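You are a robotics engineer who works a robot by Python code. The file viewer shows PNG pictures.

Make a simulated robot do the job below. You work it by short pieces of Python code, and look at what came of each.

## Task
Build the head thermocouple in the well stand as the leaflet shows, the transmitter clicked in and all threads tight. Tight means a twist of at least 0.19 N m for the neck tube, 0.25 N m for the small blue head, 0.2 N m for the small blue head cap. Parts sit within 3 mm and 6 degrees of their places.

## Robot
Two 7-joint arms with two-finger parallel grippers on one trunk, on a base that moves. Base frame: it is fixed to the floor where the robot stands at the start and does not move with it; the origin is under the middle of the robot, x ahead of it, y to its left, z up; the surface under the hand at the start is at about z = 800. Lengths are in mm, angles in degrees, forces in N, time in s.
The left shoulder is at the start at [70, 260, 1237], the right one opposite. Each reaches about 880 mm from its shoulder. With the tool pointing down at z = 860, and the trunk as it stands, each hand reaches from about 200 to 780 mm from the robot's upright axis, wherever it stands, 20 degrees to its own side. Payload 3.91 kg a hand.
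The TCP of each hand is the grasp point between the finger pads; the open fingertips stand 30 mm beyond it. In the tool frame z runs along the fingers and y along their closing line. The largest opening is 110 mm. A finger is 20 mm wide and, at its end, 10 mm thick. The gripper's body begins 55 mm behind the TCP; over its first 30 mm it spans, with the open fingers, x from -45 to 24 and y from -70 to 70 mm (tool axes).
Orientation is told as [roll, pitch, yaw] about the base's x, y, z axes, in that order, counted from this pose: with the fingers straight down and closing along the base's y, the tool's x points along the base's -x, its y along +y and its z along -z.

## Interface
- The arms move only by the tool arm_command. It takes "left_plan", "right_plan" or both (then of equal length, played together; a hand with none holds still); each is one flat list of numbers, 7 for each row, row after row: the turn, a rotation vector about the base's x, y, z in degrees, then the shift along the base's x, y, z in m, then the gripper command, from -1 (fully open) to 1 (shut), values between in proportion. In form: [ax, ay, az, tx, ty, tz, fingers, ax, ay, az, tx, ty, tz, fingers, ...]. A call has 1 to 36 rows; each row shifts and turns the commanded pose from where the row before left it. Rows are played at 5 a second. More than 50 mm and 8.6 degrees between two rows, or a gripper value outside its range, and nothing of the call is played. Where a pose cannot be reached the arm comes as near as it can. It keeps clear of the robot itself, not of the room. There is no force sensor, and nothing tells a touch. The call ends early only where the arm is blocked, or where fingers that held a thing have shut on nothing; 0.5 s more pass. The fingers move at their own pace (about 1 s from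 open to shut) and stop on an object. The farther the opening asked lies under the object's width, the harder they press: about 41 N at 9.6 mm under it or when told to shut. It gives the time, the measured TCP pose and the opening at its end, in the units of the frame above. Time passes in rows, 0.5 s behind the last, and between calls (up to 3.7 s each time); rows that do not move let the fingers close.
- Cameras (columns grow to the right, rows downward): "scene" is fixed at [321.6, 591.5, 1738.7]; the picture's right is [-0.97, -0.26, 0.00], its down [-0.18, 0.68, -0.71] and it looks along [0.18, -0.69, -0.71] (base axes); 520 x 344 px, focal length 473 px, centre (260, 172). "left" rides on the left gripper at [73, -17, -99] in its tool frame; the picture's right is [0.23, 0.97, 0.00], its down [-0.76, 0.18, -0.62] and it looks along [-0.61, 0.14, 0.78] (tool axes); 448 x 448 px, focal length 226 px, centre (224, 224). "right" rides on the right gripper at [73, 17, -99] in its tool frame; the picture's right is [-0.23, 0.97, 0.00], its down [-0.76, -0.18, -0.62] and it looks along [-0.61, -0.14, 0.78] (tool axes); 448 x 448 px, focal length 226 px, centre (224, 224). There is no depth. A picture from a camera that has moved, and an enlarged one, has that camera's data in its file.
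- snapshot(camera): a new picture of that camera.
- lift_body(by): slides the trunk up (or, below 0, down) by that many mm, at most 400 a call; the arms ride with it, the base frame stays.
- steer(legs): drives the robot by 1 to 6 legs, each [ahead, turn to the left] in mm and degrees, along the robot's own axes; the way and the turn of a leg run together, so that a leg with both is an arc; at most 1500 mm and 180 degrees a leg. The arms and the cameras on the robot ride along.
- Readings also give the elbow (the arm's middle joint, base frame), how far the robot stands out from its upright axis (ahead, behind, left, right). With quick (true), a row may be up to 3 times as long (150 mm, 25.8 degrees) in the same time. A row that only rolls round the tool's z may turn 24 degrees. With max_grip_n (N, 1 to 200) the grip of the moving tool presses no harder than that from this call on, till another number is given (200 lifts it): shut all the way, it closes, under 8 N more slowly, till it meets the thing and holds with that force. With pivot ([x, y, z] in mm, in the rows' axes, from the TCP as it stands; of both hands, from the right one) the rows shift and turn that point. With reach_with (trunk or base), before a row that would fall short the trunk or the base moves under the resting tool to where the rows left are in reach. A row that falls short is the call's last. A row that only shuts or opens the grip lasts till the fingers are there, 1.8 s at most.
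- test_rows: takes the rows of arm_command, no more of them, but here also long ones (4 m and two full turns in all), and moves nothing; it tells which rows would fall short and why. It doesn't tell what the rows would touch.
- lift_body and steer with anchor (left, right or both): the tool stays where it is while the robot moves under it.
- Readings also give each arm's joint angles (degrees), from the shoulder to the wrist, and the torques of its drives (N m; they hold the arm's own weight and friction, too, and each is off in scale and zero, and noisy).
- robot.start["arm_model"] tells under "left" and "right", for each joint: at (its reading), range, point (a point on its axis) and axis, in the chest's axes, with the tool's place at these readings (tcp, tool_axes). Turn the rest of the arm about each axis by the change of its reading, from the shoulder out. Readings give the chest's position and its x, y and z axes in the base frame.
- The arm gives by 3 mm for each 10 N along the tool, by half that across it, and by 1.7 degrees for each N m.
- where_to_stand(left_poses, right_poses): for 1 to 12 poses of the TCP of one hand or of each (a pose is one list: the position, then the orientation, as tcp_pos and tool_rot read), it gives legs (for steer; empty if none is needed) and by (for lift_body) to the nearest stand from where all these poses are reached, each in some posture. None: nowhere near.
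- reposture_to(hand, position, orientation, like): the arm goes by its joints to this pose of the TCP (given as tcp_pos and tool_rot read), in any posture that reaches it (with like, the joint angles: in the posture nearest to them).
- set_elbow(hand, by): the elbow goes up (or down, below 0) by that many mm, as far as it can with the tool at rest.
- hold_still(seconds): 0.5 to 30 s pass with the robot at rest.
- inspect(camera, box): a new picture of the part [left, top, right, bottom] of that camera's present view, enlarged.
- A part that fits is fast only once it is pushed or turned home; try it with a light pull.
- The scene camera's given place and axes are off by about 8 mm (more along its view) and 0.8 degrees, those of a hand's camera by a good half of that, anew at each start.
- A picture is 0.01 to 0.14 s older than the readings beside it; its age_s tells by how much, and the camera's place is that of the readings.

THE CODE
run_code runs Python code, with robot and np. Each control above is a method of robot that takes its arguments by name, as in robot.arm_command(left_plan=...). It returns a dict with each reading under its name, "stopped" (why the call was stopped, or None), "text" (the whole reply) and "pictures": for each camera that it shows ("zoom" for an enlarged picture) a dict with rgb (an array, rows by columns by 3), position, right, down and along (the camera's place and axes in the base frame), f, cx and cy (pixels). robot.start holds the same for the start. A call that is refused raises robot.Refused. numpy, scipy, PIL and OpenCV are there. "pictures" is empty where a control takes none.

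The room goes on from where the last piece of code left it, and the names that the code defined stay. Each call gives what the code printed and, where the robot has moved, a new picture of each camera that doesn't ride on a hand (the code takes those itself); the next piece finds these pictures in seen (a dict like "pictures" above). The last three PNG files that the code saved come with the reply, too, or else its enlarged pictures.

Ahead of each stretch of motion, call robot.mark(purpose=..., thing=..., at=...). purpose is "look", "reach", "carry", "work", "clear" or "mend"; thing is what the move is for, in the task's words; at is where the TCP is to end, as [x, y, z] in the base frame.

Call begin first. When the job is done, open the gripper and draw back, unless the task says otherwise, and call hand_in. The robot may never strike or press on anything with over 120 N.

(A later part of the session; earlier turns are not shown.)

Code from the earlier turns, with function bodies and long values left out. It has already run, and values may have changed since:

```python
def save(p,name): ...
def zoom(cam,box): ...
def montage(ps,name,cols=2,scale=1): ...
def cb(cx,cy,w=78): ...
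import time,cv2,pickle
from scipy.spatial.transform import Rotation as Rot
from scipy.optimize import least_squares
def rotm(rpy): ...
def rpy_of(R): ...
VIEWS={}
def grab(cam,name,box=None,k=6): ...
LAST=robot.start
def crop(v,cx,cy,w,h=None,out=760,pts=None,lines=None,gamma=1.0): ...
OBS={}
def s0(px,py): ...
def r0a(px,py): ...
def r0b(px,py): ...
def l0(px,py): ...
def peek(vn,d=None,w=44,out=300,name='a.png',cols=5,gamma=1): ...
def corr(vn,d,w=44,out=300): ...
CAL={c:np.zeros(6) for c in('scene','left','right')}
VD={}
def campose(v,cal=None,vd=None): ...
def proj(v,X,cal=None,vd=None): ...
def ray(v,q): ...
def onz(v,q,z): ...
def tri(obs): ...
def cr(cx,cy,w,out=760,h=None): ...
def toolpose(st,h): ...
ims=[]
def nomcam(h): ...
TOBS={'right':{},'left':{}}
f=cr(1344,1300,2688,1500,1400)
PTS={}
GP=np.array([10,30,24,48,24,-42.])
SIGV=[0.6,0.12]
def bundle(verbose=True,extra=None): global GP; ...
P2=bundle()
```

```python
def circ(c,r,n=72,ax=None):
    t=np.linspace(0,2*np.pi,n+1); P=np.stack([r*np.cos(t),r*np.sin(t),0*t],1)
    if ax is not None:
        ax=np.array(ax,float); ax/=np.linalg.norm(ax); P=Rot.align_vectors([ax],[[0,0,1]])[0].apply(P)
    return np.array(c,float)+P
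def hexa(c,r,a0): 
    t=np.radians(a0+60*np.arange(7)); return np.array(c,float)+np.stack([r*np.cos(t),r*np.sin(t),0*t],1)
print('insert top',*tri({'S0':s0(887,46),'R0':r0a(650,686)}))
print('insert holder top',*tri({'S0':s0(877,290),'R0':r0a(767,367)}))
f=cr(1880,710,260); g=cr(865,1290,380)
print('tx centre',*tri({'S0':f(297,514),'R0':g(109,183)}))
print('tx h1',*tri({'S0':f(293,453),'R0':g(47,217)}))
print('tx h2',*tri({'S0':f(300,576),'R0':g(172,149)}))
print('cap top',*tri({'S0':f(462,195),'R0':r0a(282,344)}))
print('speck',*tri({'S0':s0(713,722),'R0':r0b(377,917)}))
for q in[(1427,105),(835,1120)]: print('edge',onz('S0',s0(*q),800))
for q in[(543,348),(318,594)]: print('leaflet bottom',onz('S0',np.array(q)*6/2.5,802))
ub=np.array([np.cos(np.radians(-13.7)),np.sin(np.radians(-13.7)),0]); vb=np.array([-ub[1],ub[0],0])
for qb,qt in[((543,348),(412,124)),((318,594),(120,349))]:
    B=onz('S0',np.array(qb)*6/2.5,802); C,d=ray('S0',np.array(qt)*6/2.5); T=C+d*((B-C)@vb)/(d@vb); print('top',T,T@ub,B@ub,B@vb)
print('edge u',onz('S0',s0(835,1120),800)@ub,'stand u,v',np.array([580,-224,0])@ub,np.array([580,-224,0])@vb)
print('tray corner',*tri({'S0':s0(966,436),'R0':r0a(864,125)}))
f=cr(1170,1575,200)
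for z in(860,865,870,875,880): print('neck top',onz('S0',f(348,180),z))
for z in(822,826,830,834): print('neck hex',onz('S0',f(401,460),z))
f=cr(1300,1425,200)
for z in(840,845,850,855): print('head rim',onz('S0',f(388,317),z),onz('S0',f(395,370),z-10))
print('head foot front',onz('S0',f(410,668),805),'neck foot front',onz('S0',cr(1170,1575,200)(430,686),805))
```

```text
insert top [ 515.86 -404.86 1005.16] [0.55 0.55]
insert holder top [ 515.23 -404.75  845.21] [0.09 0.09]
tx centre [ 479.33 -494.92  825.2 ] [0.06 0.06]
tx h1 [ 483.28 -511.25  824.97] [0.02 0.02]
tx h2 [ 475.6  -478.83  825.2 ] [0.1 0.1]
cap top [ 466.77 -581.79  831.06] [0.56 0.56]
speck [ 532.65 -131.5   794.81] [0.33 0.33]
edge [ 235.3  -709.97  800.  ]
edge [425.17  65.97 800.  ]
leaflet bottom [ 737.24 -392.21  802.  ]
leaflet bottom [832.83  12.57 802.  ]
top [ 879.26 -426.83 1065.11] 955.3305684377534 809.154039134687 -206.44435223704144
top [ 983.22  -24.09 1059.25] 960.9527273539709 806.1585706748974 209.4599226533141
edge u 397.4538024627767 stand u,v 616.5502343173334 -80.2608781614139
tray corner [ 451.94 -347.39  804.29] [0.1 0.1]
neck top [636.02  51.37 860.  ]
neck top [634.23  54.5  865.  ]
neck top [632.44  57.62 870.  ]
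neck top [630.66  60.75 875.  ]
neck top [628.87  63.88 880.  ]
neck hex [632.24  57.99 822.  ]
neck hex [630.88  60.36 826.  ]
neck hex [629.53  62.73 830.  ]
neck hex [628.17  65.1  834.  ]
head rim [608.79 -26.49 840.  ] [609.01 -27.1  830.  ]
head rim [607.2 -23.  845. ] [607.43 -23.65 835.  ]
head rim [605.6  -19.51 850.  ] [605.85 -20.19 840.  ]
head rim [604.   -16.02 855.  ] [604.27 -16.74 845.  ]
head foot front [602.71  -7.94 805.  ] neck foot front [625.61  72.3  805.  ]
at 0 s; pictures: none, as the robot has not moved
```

```python
LP=[[651,151,931,0,0,-2],[651,151,1050,0,0,-2],[580,-224,1050,0,0,-14],[580,-224,941,0,0,-14],[631,61,847,0,0,0],[608,-22,855,0,0,0],[580,-224,1030,0,0,-150],[580,-224,960,0,0,-280]]
RP=[[516,-405,1020,0,0,-14],[580,-224,1245,0,0,-14],[580,-224,1035,0,0,-14],[479,-495,843,0,0,0],[467,-582,840,0,0,0],[580,-224,1040,0,0,-150],[580,-224,1040,0,0,-280]]
print(robot.where_to_stand(left_poses=LP,right_poses=RP)['text'])
AM=robot.start['arm_model']
def fk(h,q):
    m=AM[h]; R=np.eye(3); t=np.zeros(3); pts=[]
    for i in range(7):
        a=np.array(m['axis'][i]); a=a/np.linalg.norm(a); p=np.array(m['point'][i]); pts.append(R@p+t)
        Ri=Rot.from_rotvec(a*np.radians(q[i]-m['at'][i])).as_matrix()
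        t=t+R@(p-Ri@p); R=R@Ri
    return R@np.array(m['tcp'])+t,R@np.array(m['tool_axes']).T,np.array(pts)
def ik(h,p,R,chestp,chestR,q0=None,w=0.02):
    m=AM[h]; q0=np.array(m['at'] if q0 is None else q0,float); lo,hi=np.array(m['range']).T; lo=lo.copy();hi=hi.copy(); lo[6]=-720;hi[6]=720
    pc=chestR.T@(np.array(p)-chestp); Rc=chestR.T@R
    def r(q):
        a,b,_=fk(h,q); return np.concatenate([a-pc,np.degrees(Rot.from_matrix(b@Rc.T).as_rotvec())*3,w*(q-q0)*[1,1,1,1,1,1,0.1]])
    s=least_squares(r,np.clip(q0,lo+1.1,hi-1.1),bounds=(lo+1,hi-1)); return s.x,np.linalg.norm(s.fun[:6])
for dz in(0,120):
    hd=-21; Rc=Rot.from_euler('z',hd,degrees=True).as_matrix(); pc=np.array([60,-12,1240.6+dz])+Rc@[33,0,0]; Rc=Rc@np.array(robot.start['chest axes']).T
    print('dz',dz)
    for h,PP in(('left',LP[:6]),('right',RP[:5])):
        for P in PP:
            q,e=ik(h,P[:3],rotm(P[3:]),pc,Rc); print(h,P,q.round(0),round(e,1))
print('base front',onz('R0',(500*3,78*3),200),onz('R0',(500*3,78*3),300))
```

```text
legs: [[0.0, -63.4], [167.7, 0.0], [0.0, 63.4]]
by: 0.0
dz 0
left [651, 151, 931, 0, 0, -2] [-62. 142.  31. 109. -45.   9. 172.] 0.0
left [651, 151, 1050, 0, 0, -2] [-46. 142.  32. 112. -53.  21. 172.] 0.0
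left [580, -224, 1050, 0, 0, -14] [-65. 146.  65. 116. -36.   7. 183.] 158.7
left [580, -224, 941, 0, 0, -14] [-65. 146.  51. 119. -25.   1. 179.] 193.7
left [631, 61, 847, 0, 0, 0] [-65. 146.  23. 114. -23.  -1. 179.] 70.3
left [608, -22, 855, 0, 0, 0] [-65. 146.  31. 118. -23.  -2. 183.] 106.9
right [516, -405, 1020, 0, 0, -14] [ 108.   23. -113.   92.  -74.   16. -209.] 0.0
right [580, -224, 1245, 0, 0, -14] [ 136.  -11. -129.   64.  -69.   61. -207.] 0.0
right [580, -224, 1035, 0, 0, -14] [ 110.   -3. -114.   77.  -70.   25. -197.] 0.0
right [479, -495, 843, 0, 0, 0] [  89.   32. -118.   84.  -62.    2. -239.] 0.0
right [467, -582, 840, 0, 0, 0] [  89.   37. -120.   73.  -60.    8. -253.] 0.0
dz 120
left [651, 151, 931, 0, 0, -2] [-65. 146.  10. 110. -15.  -0. 171.] 63.5
left [651, 151, 1050, 0, 0, -2] [-62. 142.  31. 109. -45.   8. 172.] 0.0
left [580, -224, 1050, 0, 0, -14] [-65. 146.  49. 119. -24.   0. 178.] 198.4
left [580, -224, 941, 0, 0, -14] [-65. 146.  39. 120. -16.  -3. 174.] 255.9
left [631, 61, 847, 0, 0, 0] [-65. 146.  12. 115. -10.  -4. 175.] 166.6
left [608, -22, 855, 0, 0, 0] [-65. 146.  19. 118. -12.  -5. 178.] 195.3
right [516, -405, 1020, 0, 0, -14] [  95.   22. -116.   88.  -66.    6. -211.] 0.0
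right [580, -224, 1245, 0, 0, -14] [ 120.   -4. -114.   74.  -73.   36. -200.] 0.0
right [580, -224, 1035, 0, 0, -14] [  97.   -5. -118.   73.  -64.   15. -198.] 0.0
right [479, -495, 843, 0, 0, 0] [  76.   26. -120.   67.  -52.    1. -246.] 0.0
right [467, -582, 840, 0, 0, 0] [  74.   30. -121.   55.  -50.    9. -258.] 0.0
base front [272.35 -78.3  200.  ] [271.51 -88.44 300.  ]
at 0 s; pictures: scene
```

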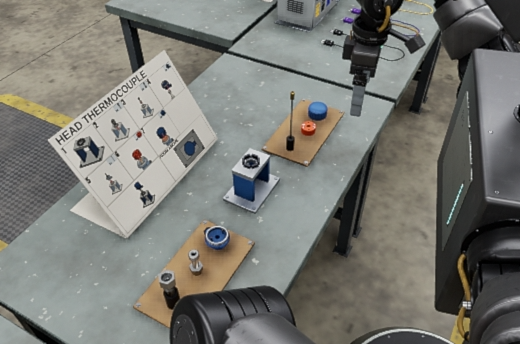

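```python
ALL=[[651,151,1050,0,0,-62],[651,151,931,0,0,-62],[580,-224,1050,0,0,-74],[580,-224,941,0,0,-74],[631,61,847,0,0,-60],[608,-22,855,0,0,-60],[516,-405,1020,0,0,-90],[580,-224,1245,0,0,-74],[479,-495,843,0,0,-100],[467,-582,840,0,0,-100]]
print(robot.where_to_stand(right_poses=ALL)['text'])
def chest_after(a,t,dz=0):
    tr=np.radians(t); xy=np.array([a*np.sinc(tr/np.pi),a*(1-np.cos(tr))/tr if t else 0,0])+[-3.6,0.4,0]
    Rc=Rot.from_euler('z',t,degrees=True).as_matrix(); return xy+[0,0,1240.6+dz]+Rc@[33,0,0],Rc@np.array(robot.start['chest axes']).T
for a,t in[(100,0),(80,8),(60,12),(0,20)]:
    pc,Rc=chest_after(a,t); print(a,t); q=None
    for P in ALL:
        q,e=ik('right',P[:3],rotm(P[3:]),pc,Rc,q); print('  ',P,q.round(0),round(e,1),(Rc@fk('right',q)[2][3]+pc).round(0))
```

```text
legs: [[0.0, 26.6], [167.7, 0.0], [0.0, -26.6]]
by: 0.0
100 0
   [651, 151, 1050, 0, 0, -62] [ 108.  -22. -109.   54.  -72.   27. -129.] 23.9 [ 497.  -91. 1330.]
   [651, 151, 931, 0, 0, -62] [  89.  -22. -100.   47.  -75.    5. -138.] 24.9 [ 509.  -90. 1225.]
   [580, -224, 1050, 0, 0, -74] [ 108.   33. -101.  114.  -83.   14. -115.] 0.0 [ 488. -442. 1336.]
   [580, -224, 941, 0, 0, -74] [  96.   33. -106.  112.  -76.    0. -118.] 0.0 [ 504. -438. 1264.]
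   [631, 61, 847, 0, 0, -60] [  85.  -15. -113.   58.  -69.    7. -135.] 0.0 [ 526. -135. 1193.]
   [608, -22, 855, 0, 0, -60] [  88.   -0. -112.   82.  -68.    1. -127.] 0.0 [ 548. -231. 1210.]
   [516, -405, 1020, 0, 0, -90] [ 115.   62. -113.  124.  -83.    9. -120.] 0.0 [ 360. -580. 1310.]
   [580, -224, 1245, 0, 0, -74] [ 139.   27. -113.  102.  -83.   42. -127.] 0.0 [ 409. -405. 1493.]
   [479, -495, 843, 0, 0, -100] [ 103.   69. -138.  110.  -54.   -7. -133.] 0.0 [ 326. -606. 1248.]
   [467, -582, 840, 0, 0, -100] [ 104.   77. -138.   99.  -55.   -2. -150.] 0.0 [ 279. -624. 1240.]
80 8
   [651, 151, 1050, 0, 0, -62] [ 113.  -20. -129.   55.  -61.   44. -121.] 0.0 [ 487.  -44. 1356.]
   [651, 151, 931, 0, 0, -62] [ 100.  -21. -134.   52.  -55.   35. -119.] 0.0 [ 502.  -37. 1277.]
   [580, -224, 1050, 0, 0, -74] [ 133.   34. -141.  120.  -52.   18. -111.] 0.0 [ 466. -398. 1439.]
   [580, -224, 941, 0, 0, -74] [ 117.   33. -144.  118.  -47.    4. -112.] 0.0 [ 512. -386. 1365.]
   [631, 61, 847, 0, 0, -60] [  97.   -9. -138.   74.  -44.   19. -114.] 0.0 [ 541. -110. 1259.]
   [608, -22, 855, 0, 0, -60] [ 101.    2. -139.   93.  -41.    9. -112.] 0.0 [ 557. -183. 1288.]
   [516, -405, 1020, 0, 0, -90] [ 141.   68. -146.  125.  -74.   10. -122.] 0.0 [ 352. -566. 1343.]
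   [580, -224, 1245, 0, 0, -74] [ 148.   33. -127.  107.  -77.   44. -125.] 0.0 [ 400. -401. 1506.]
   [479, -495, 843, 0, 0, -100] [ 112.   81. -146.  110.  -57.   -8. -137.] 0.0 [ 315. -598. 1241.]
   [467, -582, 840, 0, 0, -100] [ 114.   90. -144.   97.  -61.   -3. -156.] 0.0 [ 265. -612. 1222.]
60 12
   [651, 151, 1050, 0, 0, -62] [ 112.  -15. -129.   56.  -63.   42. -122.] 0.0 [ 489.  -44. 1355.]
   [651, 151, 931, 0, 0, -62] [ 100.  -16. -133.   53.  -56.   33. -120.] 0.0 [ 505.  -37. 1277.]
   [580, -224, 1050, 0, 0, -74] [ 133.   40. -141.  120.  -57.   18. -114.] 0.0 [ 463. -405. 1424.]
   [580, -224, 941, 0, 0, -74] [ 117.   39. -143.  117.  -50.    4. -115.] 0.0 [ 506. -392. 1355.]
   [631, 61, 847, 0, 0, -60] [  96.   -3. -136.   74.  -46.   18. -116.] 0.0 [ 541. -112. 1256.]
   [608, -22, 855, 0, 0, -60] [ 101.    8. -138.   93.  -44.    9. -115.] 0.0 [ 556. -188. 1283.]
   [516, -405, 1020, 0, 0, -90] [ 141.   75. -141.  123.  -83.    9. -125.] 0.0 [ 346. -567. 1310.]
   [580, -224, 1245, 0, 0, -74] [ 148.   38. -127.  106.  -83.   42. -128.] 0.0 [ 406. -401. 1493.]
   [479, -495, 843, 0, 0, -100] [ 115.   87. -146.  108.  -60.   -8. -140.] 0.0 [ 303. -592. 1229.]
   [467, -582, 840, 0, 0, -100] [ 116.   95. -142.   94.  -65.   -4. -159.] 0.0 [ 257. -604. 1207.]
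0 20
   [651, 151, 1050, 0, 0, -62] [ 111.   -8. -139.   51.  -59.   48. -125.] 0.1 [ 463.  -28. 1349.]
   [651, 151, 931, 0, 0, -62] [  99.   -8. -140.   48.  -53.   39. -122.] 0.0 [ 477.  -22. 1271.]
   [580, -224, 1050, 0, 0, -74] [ 135.   47. -146.  113.  -61.   19. -120.] 0.0 [ 441. -398. 1409.]
   [580, -224, 941, 0, 0, -74] [ 119.   48. -146.  110.  -53.    7. -121.] 0.0 [ 477. -388. 1344.]
   [631, 61, 847, 0, 0, -60] [  96.    5. -138.   69.  -45.   21. -120.] 0.0 [ 516. -104. 1251.]
   [608, -22, 855, 0, 0, -60] [ 100.   17. -140.   88.  -44.   12. -119.] 0.0 [ 530. -183. 1280.]
   [516, -405, 1020, 0, 0, -90] [ 142.   78. -146.  112.  -83.    8. -130.] 28.2 [ 354. -536. 1298.]
   [580, -224, 1245, 0, 0, -74] [ 152.   40. -140.   99.  -83.   42. -135.] 0.0 [ 385. -378. 1493.]
   [479, -495, 843, 0, 0, -100] [ 122.   96. -146.  100.  -67.   -7. -145.] 0.0 [ 281. -575. 1204.]
   [467, -582, 840, 0, 0, -100] [ 121.  102. -139.   85.  -71.   -5. -165.] 0.0 [ 247. -584. 1186.]
at 0 s; pictures: scene
```

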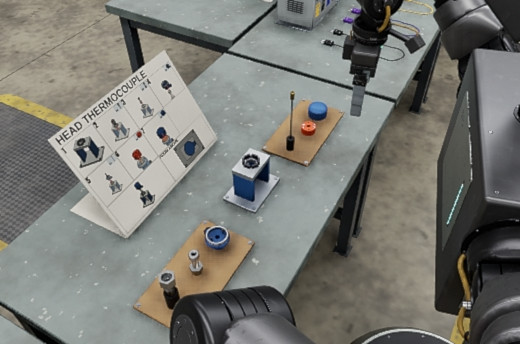

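```python
def best_margin(h,p,R,pc,Rc,q0):
    m=AM[h]; lo,hi=np.array(m['range']).T
    pl=Rc.T@(np.array(p)-pc); Rl=Rc.T@R
    def r(q):
        a,b,_=fk(h,q); d=np.minimum(q-lo,hi-q)[:6]
        return np.concatenate([(a-pl)*3,np.degrees(Rot.from_matrix(b@Rl.T).as_rotvec())*10,np.exp(-d/8)])
    s=least_squares(r,q0); return np.minimum(s.x-lo,hi-s.x)[:6].min(),s.x
TP=[[651,151,1050,0,0,-62],[651,151,931,0,0,-62],[580,-224,1050,0,0,-74],[516,-405,1020,0,0,-90],[516,-405,1090,0,0,-90],[548,-315,1240,0,0,-80],[580,-224,1245,0,0,-74],[467,-582,840,0,0,-100],[500,-480,1080,0,0,-100]]
for a,t,dz in[(80,8,0),(80,12,0),(60,10,0),(60,14,0),(40,12,0),(100,8,0),(80,10,100),(100,10,100)]:
    pc,Rc=chest_after(a,t,dz)
    print(a,t,dz,np.array([best_margin('right',P[:3],rotm(P[3:]),pc,Rc,np.array([120,30,-125,100,-65,20,-120.]))[0] for P in TP]).round(0))
```

```text
80 8 0 [  3.   2.  19.   6.   2.   6.  13. -15.  -8.]
80 12 0 [ 11.  11.  17.  -1.  -5.   2.  10.  44. -21.]
60 10 0 [  4.   3.  18.   5.   1.   4.  11. -14. -10.]
60 14 0 [ 12.  12.  16.  -2.  -7.   1.   9.  45. -23.]
40 12 0 [  5.   4.  17.   4.  -1.   3.  10. -13. -11.]
100 8 0 [  6.   5.  19.   4.   0.   6.  13. -11. -12.]
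80 10 100 [ 7.  2. 20. 13.  5.  8. 16. 43. -5.]
100 10 100 [ 9.  6. 20. 11.  3.  8. 16. 45. 21.]
at 0 s; pictures: none, as the robot has not moved
```

```python
LOG=[]
def rep(r,tag=''):
    global LAST
    LAST=r; LOG.append((tag,{a:b for a,b in r.items() if a not in('pictures','text')}))
    print(tag,'stopped',r['stopped'],'t',r['clock'],'tcp',r['right_tcp_pos'],r['right_tool_rot'],'w',r['right_grip_width'])
    print('   q',r['right_joint angles'],'tau',r['right_joint torques'],'chest',r.get('chest position'),r.get('robot x, y, heading'))
robot.mark(purpose='reach',thing='thermowell',at=[651,151,931])
r=robot.steer(legs=[[90,10]]); rep(r,'steer'); print(r['text'])
v=grab('right','R1',[0,60,448,310])
def tool_from_cam(v):
    if isinstance(v,str): v=VIEWS[v]
    campose(v); p,R=nomcam(v['cam']); Rt=v['R']@R.T; return v['position']-Rt@p,Rt
p,R=tool_from_cam(v); print(p,rpy_of(R))
p,R=tool_from_cam('R0'); print('R0',p,rpy_of(R))
montage([crop('R1',1344,1100,2688,1500,out=1500)],'a.png',cols=1)
```

```text
steer stopped None t 1.8 tcp [458.5, -138.2, 1194.4] [0.7, 0.0, 8.4] w 110.2
   q [132.4, 37.6, -82.7, 145.7, -76.7, 44.2, -152.2] tau [11.82, -4.52, 5.36, -7.31, -0.22, -0.14, 0.17] chest [114.4, 16.1, 1242.1] [90.8, 7.6, 10.1]
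clock: 1.8
left_tcp_pos: [417.5, 536.3, 1114.8]
left_tool_rot: [-0.2, -0.2, 9.4]
left_grip_width: 109.9
left_joint angles: [-19.4, 125.1, 20.7, 123.0, -67.7, 24.7, 140.0]
left_joint torques: [11.52, 14.25, 6.79, -2.03, 0.06, -0.04, 0.11]
left_elbow: [160.1, 593.5, 1442.1]
right_tcp_pos: [458.5, -138.2, 1194.4]
right_tool_rot: [0.7, 0.0, 8.4]
right_grip_width: 110.2
right_joint angles: [132.4, 37.6, -82.7, 145.7, -76.7, 44.2, -152.2]
right_joint torques: [11.82, -4.52, 5.36, -7.31, -0.22, -0.14, 0.17]
right_elbow: [467.6, -397.5, 1456.3]
trunk travel left (down, up): [-748.0, 192.0]
robot x, y, heading: [90.8, 7.6, 10.1]
stands out: [468.0, 283.0, 652.0, 530.0]
chest position: [114.4, 16.1, 1242.1]
chest axes: [[0.9843, 0.1751, -0.0206], [-0.1752, 0.9845, -0.0034], [0.0197, 0.0069, 0.9998]]
[ 457.13 -137.61 1194.66] [ 0.57 -0.02  8.2 ]
R0 [ 335.64 -207.82 1194.2 ] [ 0.91  0.11 -1.91]
at 2 s; pictures: scene, a.png
```

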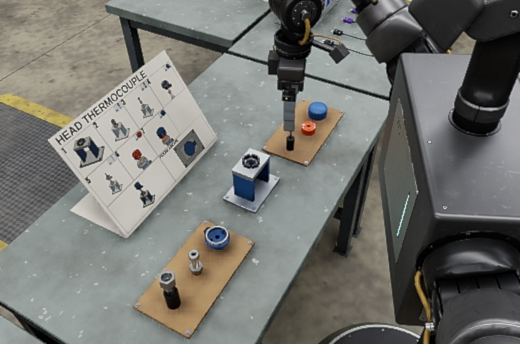

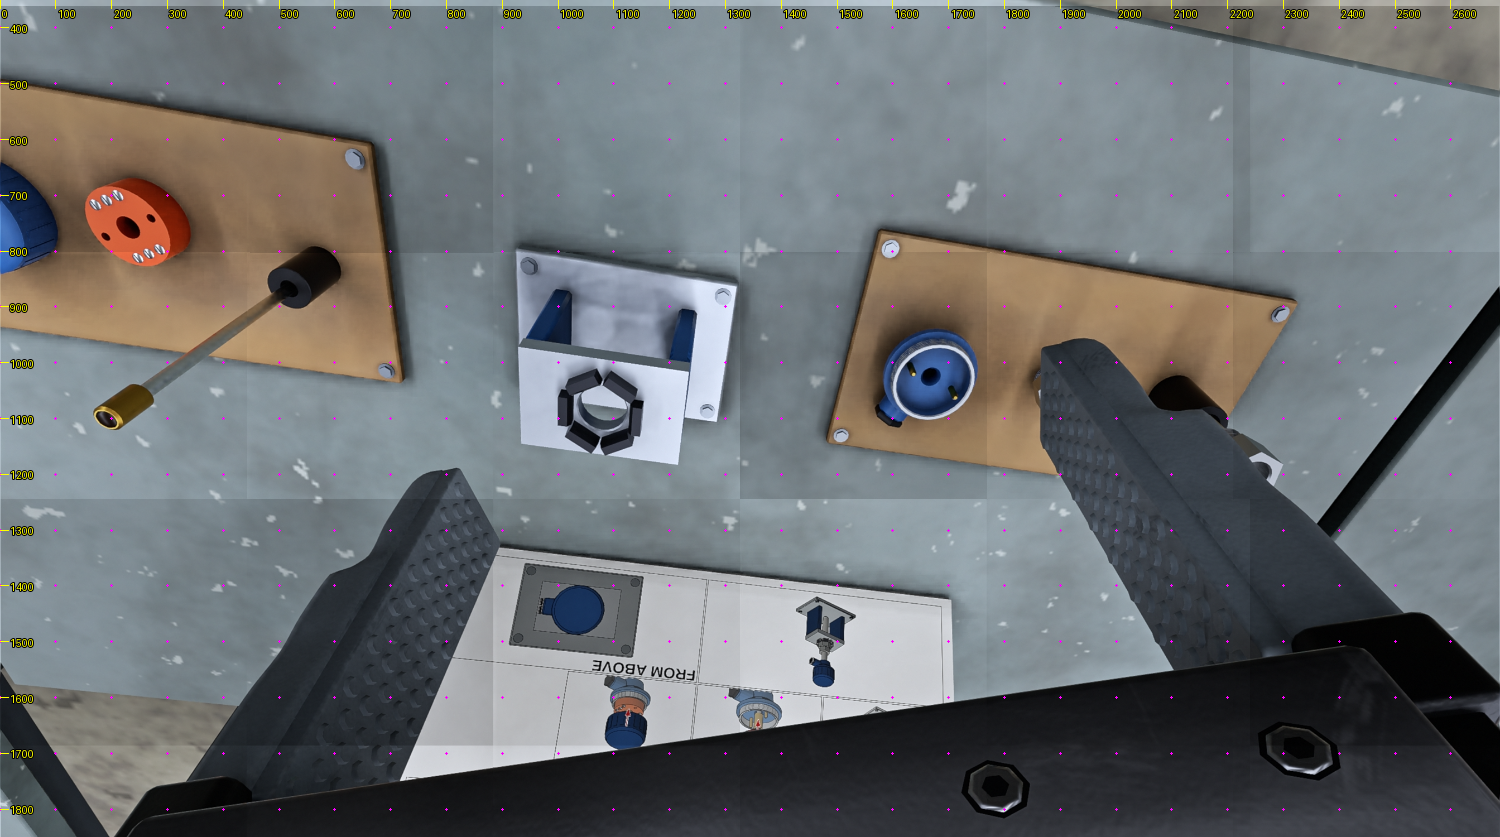

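```python
from scipy.ndimage import map_coordinates,gaussian_filter1d
from scipy.spatial import ConvexHull
def find_edges(v,q,n,rad,sig=1.0,prior=1.0):
    """q: Nx2 pixel points, n: unit normals -> offsets, strength"""
    if isinstance(v,str): v=VIEWS[v]
    s=np.arange(-rad-3,rad+3.01,0.5); t=np.stack([-n[:,1],n[:,0]],1); acc=0
    for a in(-1.5,0,1.5):
        P=q[:,None]+s[None,:,None]*n[:,None]+a*t[:,None]-0.5
        acc=acc+cv2.remap(v['rgb'],P[...,0].astype(np.float32),P[...,1].astype(np.float32),cv2.INTER_LINEAR,borderMode=cv2.BORDER_REPLICATE).astype(float)
    g=np.linalg.norm(gaussian_filter1d(acc/3,2*sig,axis=1,order=1),axis=2)*2
    w=np.exp(-0.5*prior*(s/rad)**2)*(np.abs(s)<=rad)
    pk=np.zeros_like(g,bool); pk[:,1:-1]=(g[:,1:-1]>=g[:,:-2])&(g[:,1:-1]>g[:,2:])
    sc=np.sqrt(g)*w*pk; i=np.clip(sc.argmax(1),1,len(s)-2); k=np.arange(len(q))
    a,b,c=g[k,i-1],g[k,i],g[k,i+1]; d=np.clip(0.5*(a-c)/np.minimum(a-2*b+c,-1e-6),-1,1)
    return s[i]+0.5*d,b*(sc[k,i]>0)
def seg(a,b,n=12,m=0.12): return np.array(a,float)+np.linspace(m,1-m,n)[:,None]*(np.array(b,float)-np.array(a,float))
def pn(q):
    t=np.gradient(q,axis=0); t/=np.linalg.norm(t,axis=1,keepdims=True)+1e-9; return np.stack([-t[:,1],t[:,0]],1)
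def shift_fit(vn,curves,rads=(10,4,2.5),d0=(0,0)):
    q=np.concatenate(curves); n=np.concatenate([pn(c) for c in curves]); d=np.array(d0,float)
    for rad in rads:
        o,g=find_edges(vn,q+d,n,rad); ok=g>3
        if ok.sum()<6: return d,0
        s=least_squares(lambda x:(n[ok]@x-o[ok]),[0,0],loss='cauchy',f_scale=max(0.5,rad/5)); d=d+s.x
    inl=ok&(np.abs(n@s.x-o)<1.2); i=np.cumsum([0]+[len(c) for c in curves])
    return d,min(inl[a:b].mean() for a,b in zip(i[:-1],i[1:]))
TC=['Tnr','Tnl','Tfl','Tfr']
def lm_curves(vn,k):
    X=PTS[k]
    if k in TC:
        i=TC.index(k); out=[]
        for j in(i-1,(i+1)%4):
            d=PTS[TC[j]]-X; out.append(proj(vn,seg(X,X+d/np.linalg.norm(d)*12)))
        return out
    P=proj(vn,np.concatenate([circ(X-[0,0,2.9],4.9,24),circ(X-[0,0,2.1],4.9,24),hexa(X,3.8,-13.7)]))
    H=P[ConvexHull(P).vertices]; H=np.vstack([H,H[:1]]); L=np.r_[0,np.cumsum(np.linalg.norm(np.diff(H,axis=0),axis=1))]; s=np.linspace(0,L[-1],40)
    return [np.stack([np.interp(s,L,H[:,0]),np.interp(s,L,H[:,1])],1)]
def auto_lm(vn,keys=None,show=None,rads=(14,5,2.5),thr=0.7):
    v=VIEWS[vn]; H,W=v['rgb'].shape[:2]; out={}; txt=[]
    for k in keys or [k for k in PTS if k[:2] in('RT','LT')]+TC:
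        C,R=campose(v)
        if (PTS[k]-C)@R[:,2]<30: continue
        q=proj(vn,PTS[k])
        if not(25<q[0]<W-25 and 25<q[1]<H-25): continue
        d,sc=shift_fit(vn,lm_curves(vn,k),rads)
        if sc>=thr: out[k]=tuple(q+d); txt.append(f'{k}({d[0]:.1f},{d[1]:.1f})')
    print(vn,' '.join(txt)); OBS.setdefault(vn,{}).update(out)
    if not OBS[vn]: del OBS[vn]
    if show and out: peek(vn,out,w=60,out=180,name=show,cols=8)
    return out
grab('scene','S1',[110,30,400,344])
a=auto_lm('R1',show='a.png'); b=auto_lm('S1',show='b.png',rads=(5,2.5))
def rows_between(p0,R0,p1,R1,g0,g1,step=35,astep=7,n=None,ease=True):
    d=np.array(p1,float)-p0; rv=np.degrees(Rot.from_matrix(R1@R0.T).as_rotvec())
    n=n or max(1,int(np.ceil(max(np.linalg.norm(d)/step,np.linalg.norm(rv)/astep)*(1.25 if ease else 1))))
    w=np.minimum(1,np.minimum(np.arange(n)+.5,n-np.arange(n)-.5)/(0.2*n)) if ease else np.ones(n); w=w/w.sum()
    return [list(rv*a)+list(d*a/1000)+[g0+(g1-g0)*c] for a,c in zip(w,np.clip(np.cumsum(w),0,1))]
def flat(rows): return [float(x) for r in rows for x in r]
def gw(w): return float(np.clip(1-2*w/110,-1,1))
p,R=toolpose(LAST,'right')
rows=rows_between(p,R,[651,151,985],rotm([0,0,-62.3]),-1,gw(55))+rows_between(np.array([651,151,985.]),rotm([0,0,-62.3]),[651,151,931],rotm([0,0,-62.3]),0,0)
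print(len(rows),robot.test_rows(right_plan=flat(rows))['text'])
```

```text
R1 LTnl(-6.1,2.1) Tnl(-14.9,-3.1)
S1 LTfl(-0.3,-1.2) LTfr(-0.0,-1.1) LTnl(-0.4,-1.0) LTnr(-0.3,-1.0) RTfl(-0.2,-0.5) RTfr(-0.2,-0.5) RTnl(0.3,-0.8) RTnr(-0.1,-0.8) Tnr(0.4,-0.2) Tnl(-0.3,0.2) Tfl(-0.1,0.2) Tfr(0.2,0.2)
17 every row is in reach
at 2 s; pictures: scene, a.png, b.png
```

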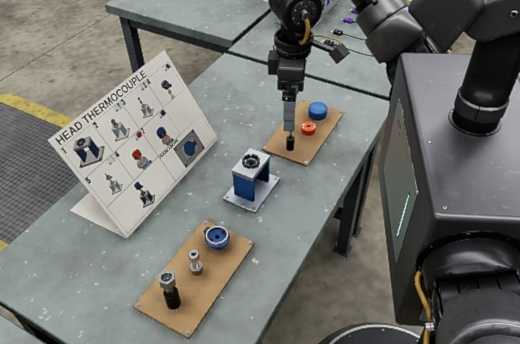

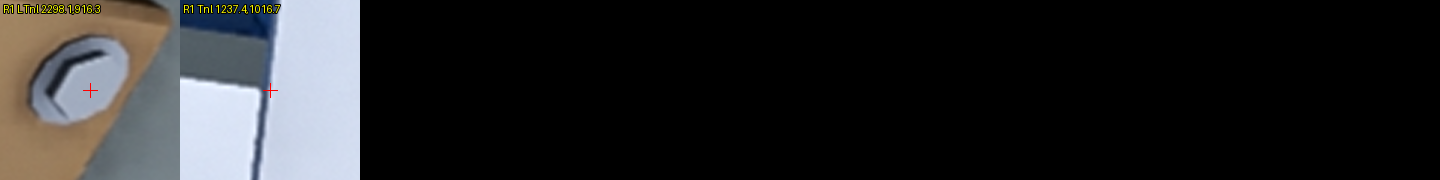

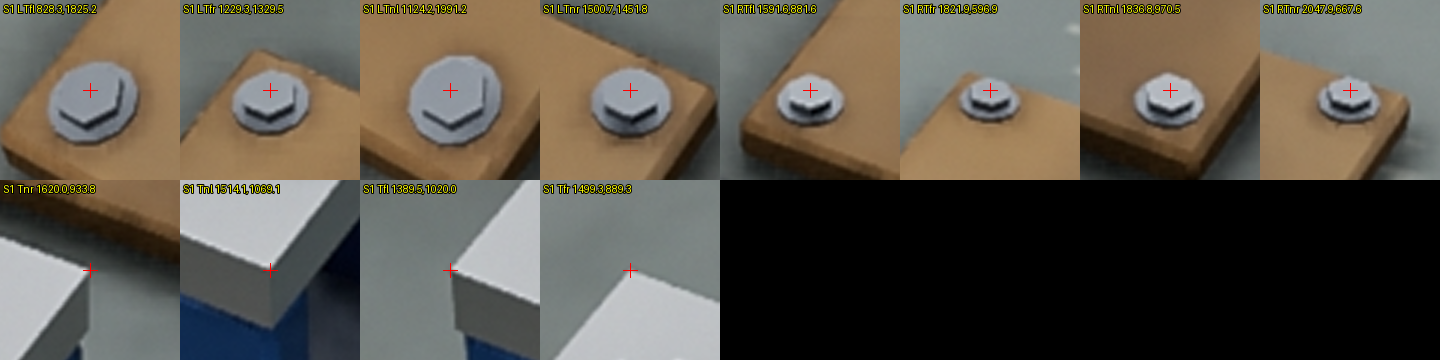

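```python
def coarse(vn,curves,rad=25,cap=12):
    v=VIEWS[vn]; q=np.concatenate(curves); n=np.concatenate([pn(c) for c in curves])
    x0,y0=np.floor(q.min(0)-rad-8).astype(int); x1,y1=np.ceil(q.max(0)+rad+8).astype(int)
    im=cv2.warpAffine(v['rgb'],np.array([[1.,0,-x0],[0,1,-y0]]),(x1-x0,y1-y0),borderMode=cv2.BORDER_REPLICATE).astype(np.float32)
    im=cv2.GaussianBlur(im,(0,0),1.0); gx=cv2.Sobel(im,cv2.CV_32F,1,0)/8; gy=cv2.Sobel(im,cv2.CV_32F,0,1)/8
    S=0
    for (a,b),m in zip(np.floor(q-[x0,y0]).astype(int),n):
        sl=np.s_[b-rad:b+rad+1,a-rad:a+rad+1]
        g=np.linalg.norm(gx[sl]*m[0]+gy[sl]*m[1],axis=2)-1.5*np.linalg.norm(gx[sl]*m[1]-gy[sl]*m[0],axis=2)
        S=S+np.sqrt(np.clip(g,0,None))
    i,j=np.unravel_index(S.argmax(),S.shape); return np.array([j-rad,i-rad],float)
def lm_curves(vn,k):
    X=PTS[k]
    if k in TC:
        i=TC.index(k); out=[]
        for j in(i-1,(i+1)%4):
            d=PTS[TC[j]]-X; out.append(proj(vn,seg(X,X+d/np.linalg.norm(d)*10,m=0.07)))
        return out
    P=proj(vn,np.concatenate([circ(X-[0,0,2.2],4.9,24),circ(X-[0,0,1.5],4.9,24),hexa(X,3.8,-13.7)]))
    H=P[ConvexHull(P).vertices]; H=np.vstack([H,H[:1]]); L=np.r_[0,np.cumsum(np.linalg.norm(np.diff(H,axis=0),axis=1))]; s=np.linspace(0,L[-1],40)
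    return [np.stack([np.interp(s,L,H[:,0]),np.interp(s,L,H[:,1])],1)]
def auto_lm(vn,keys=None,show=None,rad=25,thr=0.65):
    v=VIEWS[vn]; H,W=v['rgb'].shape[:2]; out={}; txt=[]
    for k in keys or [k for k in PTS if k[:2] in('RT','LT')]+TC:
        C,R=campose(v)
        if (PTS[k]-C)@R[:,2]<30: continue
        q=proj(vn,PTS[k])
        if not(25<q[0]<W-25 and 25<q[1]<H-25): continue
        cs=lm_curves(vn,k); d,sc=shift_fit(vn,cs,(3,2),coarse(vn,cs,rad))
        if sc>=thr: out[k]=tuple(q+d); txt.append(f'{k}({d[0]:.1f},{d[1]:.1f})')
    print(vn,' '.join(txt)); OBS.setdefault(vn,{}).update(out)
    if not OBS[vn]: del OBS[vn]
    if show and out: peek(vn,out,w=60,out=150,name=show,cols=10)
    return out
del OBS['R1']
auto_lm('R1',show='a.png'); auto_lm('S1',rad=4); auto_lm('R0',rad=4,keys=[k for k in OBS['R0'] if k[:2] in('RT','LT') or k in TC]); auto_lm('L0',rad=4,keys=['LTnl'])
for k in OBS['S1']: OBS['S0'].pop(k,None)
SIGV=[1.5,0.2]
P2=bundle()
for k in TC+['LTnl','W1','W4']: print(k,PTS[k],P2[k])
```

```text
R1 LTfr(-12.7,1.7) LTnl(-5.7,0.3) RTfl(-15.6,-2.5) Tnr(-20.4,-5.3) Tnl(-17.8,-3.5) Tfl(-17.4,-1.9) Tfr(-19.0,-3.5)
S1 LTfl(-1.4,0.3) LTfr(-0.1,-0.2) LTnl(1.7,-1.0) LTnr(0.5,-0.2) RTfl(-0.3,-0.0) RTfr(-0.7,-0.4) RTnl(0.4,-0.1) RTnr(-0.6,-0.5) Tnr(0.4,-0.2) Tnl(-0.3,0.2) Tfl(-0.1,0.2) Tfr(0.2,0.2)
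R0 RTnr(-0.7,-0.2) RTnl(-0.6,-0.3) RTfr(-0.6,0.4) RTfl(0.0,0.6) Tnr(-0.2,0.0) Tnl(3.5,0.2) Tfl(-0.1,0.3) Tfr(-0.3,0.2) LTnl(0.1,0.4) LTfl(0.5,0.8) LTfr(-0.5,0.9)
L0 LTnl(0.1,1.8)
S0 12 rms 0.31 []
R0 23 rms 0.41 []
L0 11 rms 0.65 []
S1 12 rms 0.18 []
R1 7 rms 0.49 []
tool right [ 0.1 -0.4  0.4 -0.1  0.1  0.   0.8  0.8 -0.1  0.1  0.1 -0.1 -0.1  0.1  0.  -0.1]
tool left [ 0.5  0.2  0.3 -2.3 -0.3 -0.3  0.2  1.9  0.2 -0.  -0.3  0.2 -0.1 -0.2  0.1  0.1]
scene [  1.02   4.14 -12.27  -0.42  -0.79   0.29] +- [2.9  2.43 3.92 0.1  0.14 0.14]
left [-0.55 -2.16 -3.21  0.05  0.07  0.49] +- [0.19 0.49 0.38 0.17 0.07 0.04]
right [ 1.25 -2.78  2.69 -0.14 -0.16 -0.16] +- [0.17 0.47 0.38 0.16 0.06 0.04]
gp [  9.56  29.95  23.29  45.18  24.78 -62.86]
R0 [-2.76 -0.16 -0.51 -0.03 -0.03  0.09]
L0 [-0.56 -0.12 -1.02 -0.01 -0.28 -0.02]
R1 [ 3.97  0.58  1.92  0.05 -0.16 -0.12]
Tnr [ 538.4  -264.13  901.73] [1.67 2.36 2.4 ]
Tnl [ 560.49 -174.26  901.74] [1.73 2.04 2.4 ]
Tfl [ 619.11 -189.01  901.71] [1.98 2.13 2.41]
Tfr [ 596.96 -278.59  901.72] [1.91 2.46 2.41]
LTnl [596.22 203.51 808.47] [2.12 1.77 2.88]
W1 [659.11 131.83 912.6 ] [2.25 1.71 2.45]
W4 [642.05 163.71 912.59] [2.18 1.72 2.4 ]
at 2 s; pictures: a.png
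```

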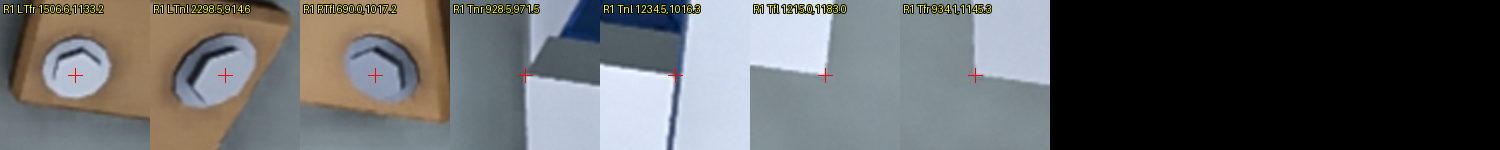

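```python
OBS['R0']['Tnl']=(OBS['R0']['Tnl'][0]-3.4,OBS['R0']['Tnl'][1])
CMD=dict(p=np.array([457.8,-137.9,1194.5]),R=rotm([0.65,0,8.3]),g=-1.)
def play(rows,tag='',**kw):
    r=robot.arm_command(right_plan=flat(rows),**kw)
    for w in rows:
        CMD['p']=CMD['p']+np.array(w[3:6])*1000; CMD['R']=Rot.from_rotvec(np.radians(w[:3])).as_matrix()@CMD['R']; CMD['g']=w[6]
    r['cmd']=(CMD['p'].copy(),rpy_of(CMD['R'])); rep(r,tag); print('   cmd',CMD['p'],rpy_of(CMD['R']),len(rows),'rows')
    if r['stopped']: print(r['text'][:400])
    return r
def to(p,rpy=None,g=None,**kw):
    return rows_between(CMD['p'],CMD['R'],p,CMD['R'] if rpy is None else rotm(rpy),CMD['g'],CMD['g'] if g is None else g,**kw)
def look(name,box=[0,20,448,300]):
    v=grab('right',name,box); p,R=tool_from_cam(v); print(name,'tool by camera data',p,rpy_of(R)); return v
robot.mark(purpose='reach',thing='thermowell',at=[651,146,931])
r=play(to([651,145,980],[0,0,-62.3],gw(58)),'above well')
look('R2')
montage([crop('R2',1344,1000,2688,1750,out=1400)],'a.png',cols=1)
```

```text
above well stopped None t 5.8 tcp [651.1, 140.6, 977.3] [-0.2, 0.1, -62.2] w 58.4
   q [103.2, -9.8, -113.4, 69.7, -69.9, 20.0, -117.2] tau [22.05, -0.75, 7.23, -5.21, -0.2, -0.2, 0.09] chest [117.6, 13.1, 1242.7] [90.5, 7.5, 10.1]
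   cmd [651. 145. 980.] [  0.    0.  -62.3] 15 rows
R2 tool by camera data [650.76 140.66 979.12] [ -0.22   0.03 -62.23]
at 6 s; pictures: scene, a.png
```

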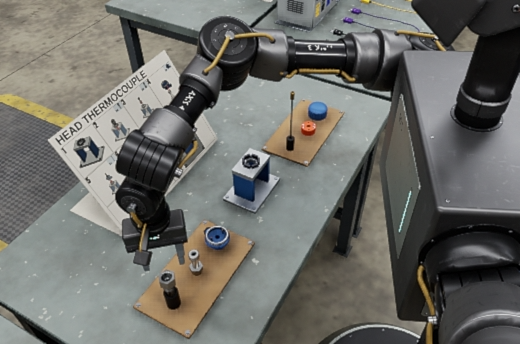

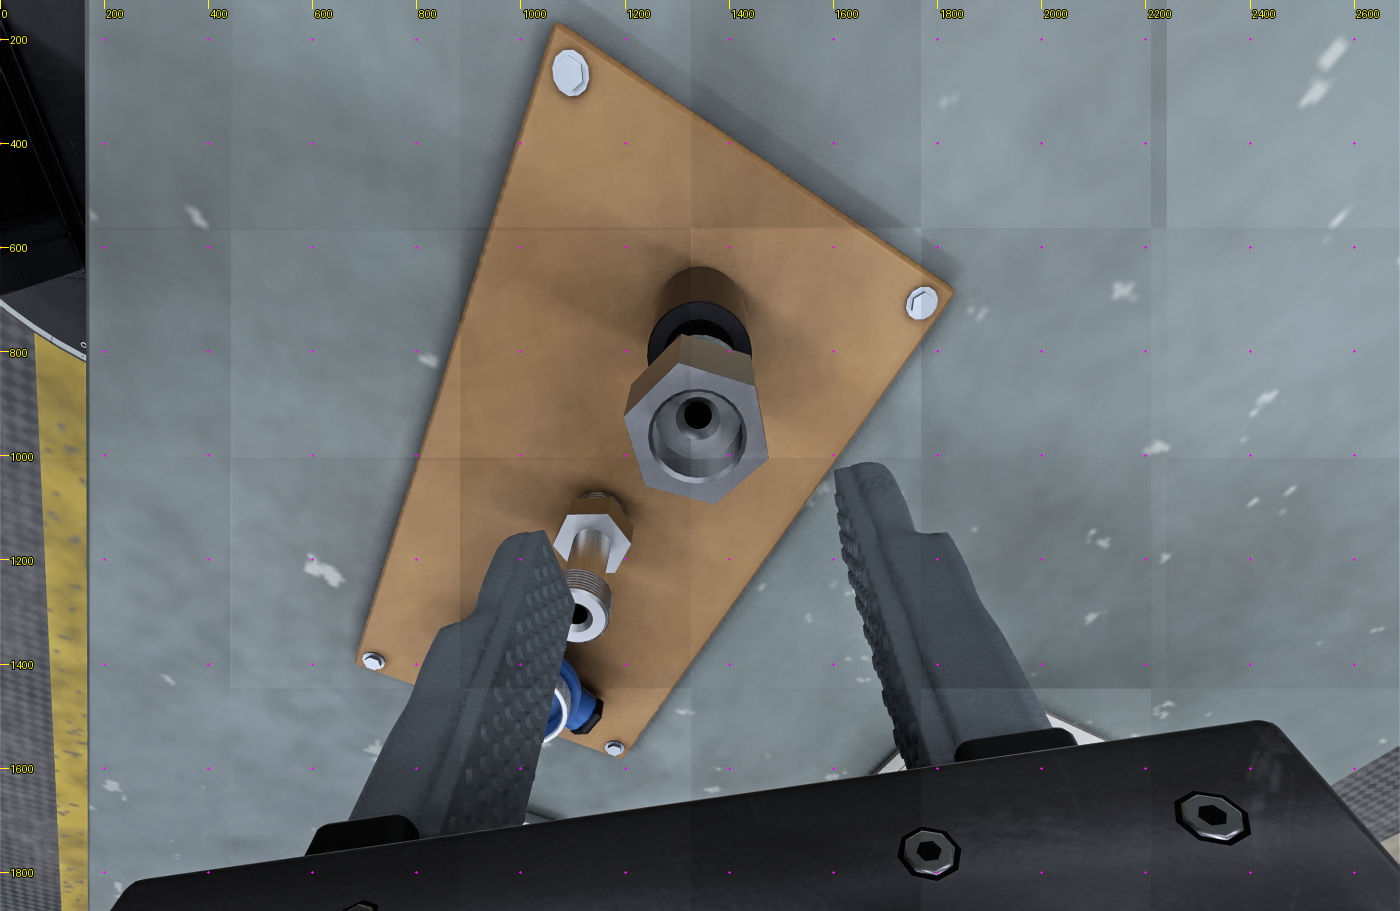

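```python
WC=['W1','W2','W3','W4','W5','W6']
_lmc=lm_curves
def lm_curves(vn,k):
    if k in WC:
        X=PTS[k]; i=WC.index(k); return [proj(vn,seg(X,(X+PTS[WC[j]])/2,m=0.08)) for j in(i-1,(i+1)%6)]
    return _lmc(vn,k)
def pnp(vn,sig=(5,0.4)):
    ks=[k for k in OBS[vn] if k in PTS]; X=np.array([PTS[k] for k in ks]); Q=np.array([OBS[vn][k] for k in ks])
    s=least_squares(lambda d:np.r_[(proj(vn,X,None,{vn:d})-Q).ravel()/0.7,d/np.repeat(sig,3)],np.zeros(6),loss='soft_l1',f_scale=2); VD[vn]=s.x
    e=s.fun[:-6]*0.7; print(vn,'pnp n',len(ks),'rms',np.sqrt((e**2).mean()).round(2),'max',np.abs(e).max().round(1),'d',s.x)
def true_tool(vn):
    v=VIEWS[vn]; C,R=campose(v); c,r=campose('tool_'+v['cam'],None,{}); Rt=R@r.T; return C-Rt@c,Rt
f=cr(1344,1000,2688,1400,1750)
OBS['R2']={k:f(*q) for k,q in dict(W4=(678,363),W5=(755,386),W6=(768,459),W1=(713,503),W2=(645,484),W3=(624,416),LTnl=(568,75),LTfl=(923,304),LTnr=(373,662),LTfr=(614,749)).items()}
pnp('R2'); auto_lm('R2',keys=list(OBS['R2']),rad=6,show='a.png')
auto_lm('R1',rad=4); auto_lm('R0',keys=WC,rad=3); auto_lm('L0',keys=WC,rad=3); auto_lm('S0',keys=WC,rad=3)
SIGV=[3,0.15]
P2=bundle()
for vn in('R0','R1','R2'):
    p,R=true_tool(vn); a,b=tool_from_cam(vn); print(vn,'true',p,rpy_of(R),'true-cam',p-a,'true-read',p-VIEWS[vn]['state']['right_tcp_pos'])
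Wp=np.array([PTS[k] for k in WC]); c=Wp.mean(0); print(c,np.linalg.norm(Wp-c,axis=1),np.degrees(np.arctan2(*(Wp-c).T[[1,0]])),Wp[:,2])
print([PTS[k][2] for k in PTS if k.endswith('b')])
grab('scene','S2',[110,180,260,344])
p,R=true_tool('R2'); w=58.4/2
ls=[proj('S2',np.array([[9.56,s*w,-20],[9.56,s*w,30],[-9.56,s*w,30],[-9.56,s*w,-20]])@R.T+p) for s in(-1,1)]
montage([crop('S2',990,1600,420,lines=ls,gamma=0.7)],'b.png',cols=1)
```

```text
R2 pnp n 10 rms 1.02 max 2.8 d [ 1.88 -0.55 -0.4  -0.14 -0.01  0.18]
R2 W4(0.9,-0.2) W5(2.5,0.7) W6(3.6,-0.8) W1(1.0,1.8) W2(-0.5,1.8) W3(-1.2,2.4)
R1 LTfr(1.5,0.5) LTnl(-0.7,1.3) RTfl(0.3,0.4) RTnl(1.6,0.5) Tnr(0.1,-0.2) Tnl(-1.1,-0.3) Tfl(-0.3,-0.3) Tfr(0.3,-0.3)
R0 W1(0.1,0.2) W2(0.4,0.2) W3(0.1,0.2) W4(0.3,0.3) W5(0.1,0.3) W6(0.4,0.0)
L0 W1(-0.1,0.3) W2(-0.3,1.0) W3(-1.3,0.9) W4(0.3,1.1) W5(0.2,0.8) W6(0.8,0.3)
S0 W1(-0.3,0.0) W2(-0.3,-0.1) W3(0.3,-0.7) W4(-0.5,0.2) W5(-0.4,0.2) W6(-0.4,0.4)
S0 12 rms 0.27 []
R0 23 rms 0.33 []
L0 11 rms 0.54 []
S1 12 rms 0.13 []
R1 8 rms 0.32 []
R2 10 rms 0.38 []
tool right [ 0.1 -0.4  0.4 -0.1  0.  -0.1  0.7  0.6 -0.   0.1  0.  -0.  -0.1  0.1  0.  -0.1]
tool left [ 0.5  0.3  0.2 -2.2 -0.5 -0.1  0.1  2.2  0.1 -0.1 -0.2  0.2 -0.  -0.2  0.1  0.1]
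scene [  0.66   3.12 -10.59  -0.48  -0.76   0.21] +- [2.51 2.33 4.33 0.09 0.11 0.11]
left [-0.6  -2.09 -3.21  0.08  0.09  0.49] +- [0.18 0.42 0.38 0.14 0.07 0.04]
right [ 1.27 -2.74  2.7  -0.12 -0.16 -0.16] +- [0.17 0.4  0.38 0.12 0.06 0.03]
gp [  9.56  29.96  23.23  45.2   24.8  -62.85]
R0 [-2.66 -0.39 -0.25 -0.01  0.02  0.08]
L0 [-2.35 -0.5  -2.5   0.06 -0.09 -0.1 ]
R1 [ 3.65  0.72  1.94  0.14 -0.07 -0.15]
R2 [ 1.05 -0.73 -0.17 -0.14 -0.04  0.11]
R0 true [ 334.53 -210.23 1194.13] [ 0.97  0.09 -1.96] true-cam [-1.11 -2.41 -0.07] true-read [-2.17 -0.53 -0.27]
R1 true [ 458.96 -134.25 1193.44] [0.45 0.15 8.27] true-cam [ 1.83  3.36 -1.22] true-read [ 0.46  3.95 -0.96]
R2 true [651.58 141.32 978.98] [ -0.21  -0.11 -62.34] true-cam [ 0.82  0.67 -0.14] true-read [0.48 0.72 1.68]
[649.74 147.79 913.07] [18.12 18.1  18.06 18.11 18.06 18.21] [ -62.04 -121.83  177.99  118.26   58.34   -1.84] [913.05 913.03 913.04 913.15 913.09 913.07]
[np.float64(891.4587179775516), np.float64(891.9849171972858), np.float64(891.4922117829436), np.float64(890.3853890687905)]
at 6 s; pictures: a.png, b.png
```

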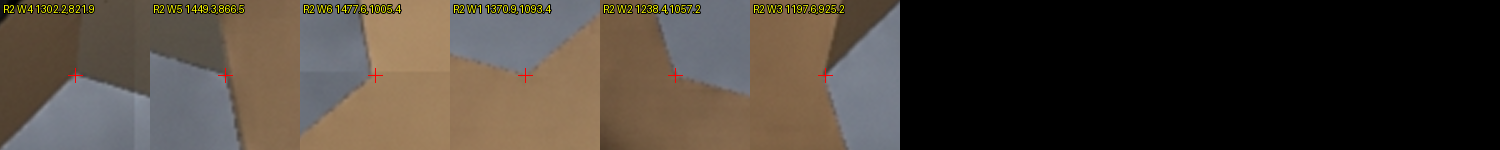

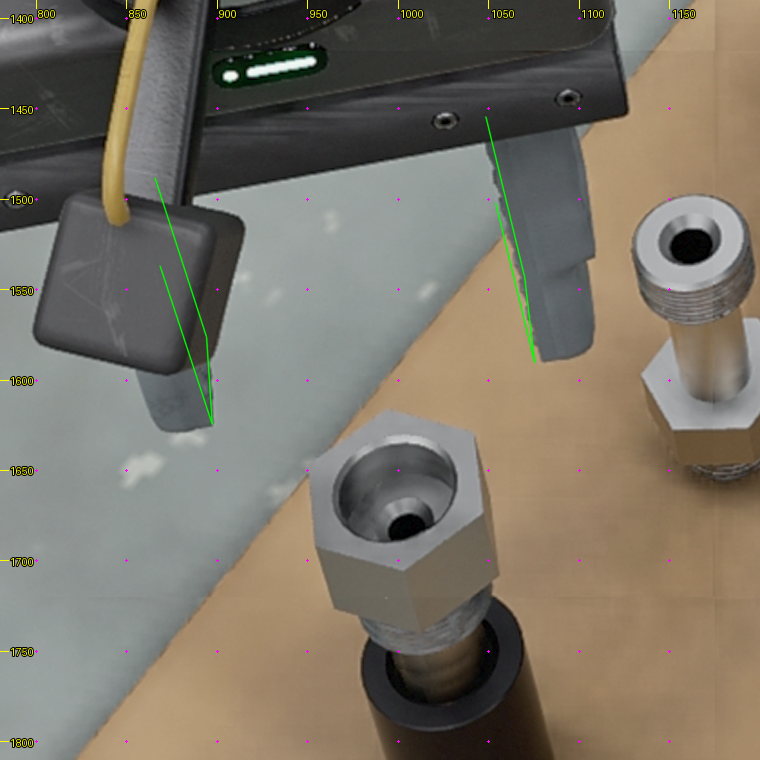

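```python
def sync(vn):
    p,R=true_tool(vn); print('sync',vn,'true',p,rpy_of(R),'true-cmd',p-CMD['p'],np.degrees(Rot.from_matrix(R@CMD['R'].T).as_rotvec())); CMD['p']=p; CMD['R']=R
sync('R2')
r=play(to([649.74,147.79,932.1],[0,0,-61.9],gw(44),step=14),'around well')
look('R3',[110,20,340,280])
auto_lm('R3',keys=WC+['LTnl','LTfl','LTnr','LTfr'],rad=30,show='a.png'); pnp('R3')
p,R=true_tool('R3'); print(p,rpy_of(R))
montage([crop('R3',1344,1000,1400,1400,out=800)],'b.png',cols=1)
```

```text
sync R2 true [651.58 141.32 978.98] [ -0.21  -0.11 -62.34] true-cmd [ 0.58 -3.68 -1.02] [-0.2   0.14 -0.04]
around well stopped None t 7.5 tcp [647.1, 146.7, 929.2] [0.2, 0.0, -61.8] w 43.2
   q [98.4, -11.4, -116.0, 67.5, -66.7, 16.6, -117.4] tau [23.14, -0.2, 7.35, -5.3, -0.18, 0.01, 0.16] chest [117.5, 12.9, 1242.7] [90.5, 7.5, 10.1]
   cmd [649.74 147.79 932.1 ] [  0.    0.  -61.9] 5 rows
R3 tool by camera data [646.19 147.53 931.58] [  0.23   0.04 -61.95]
R3 W1(-14.2,1.7) W2(-15.5,1.6) W3(-16.2,1.2) W4(-16.2,0.9) W5(-13.6,1.9) W6(-14.4,1.0)
R3 pnp n 6 rms 0.4 max 0.9 d [ 0.81 -0.86  0.77 -0.27  0.3  -0.03]
[647.65 147.65 930.8 ] [  0.38  -0.27 -61.75]
at 8 s; pictures: scene, a.png, b.png
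```

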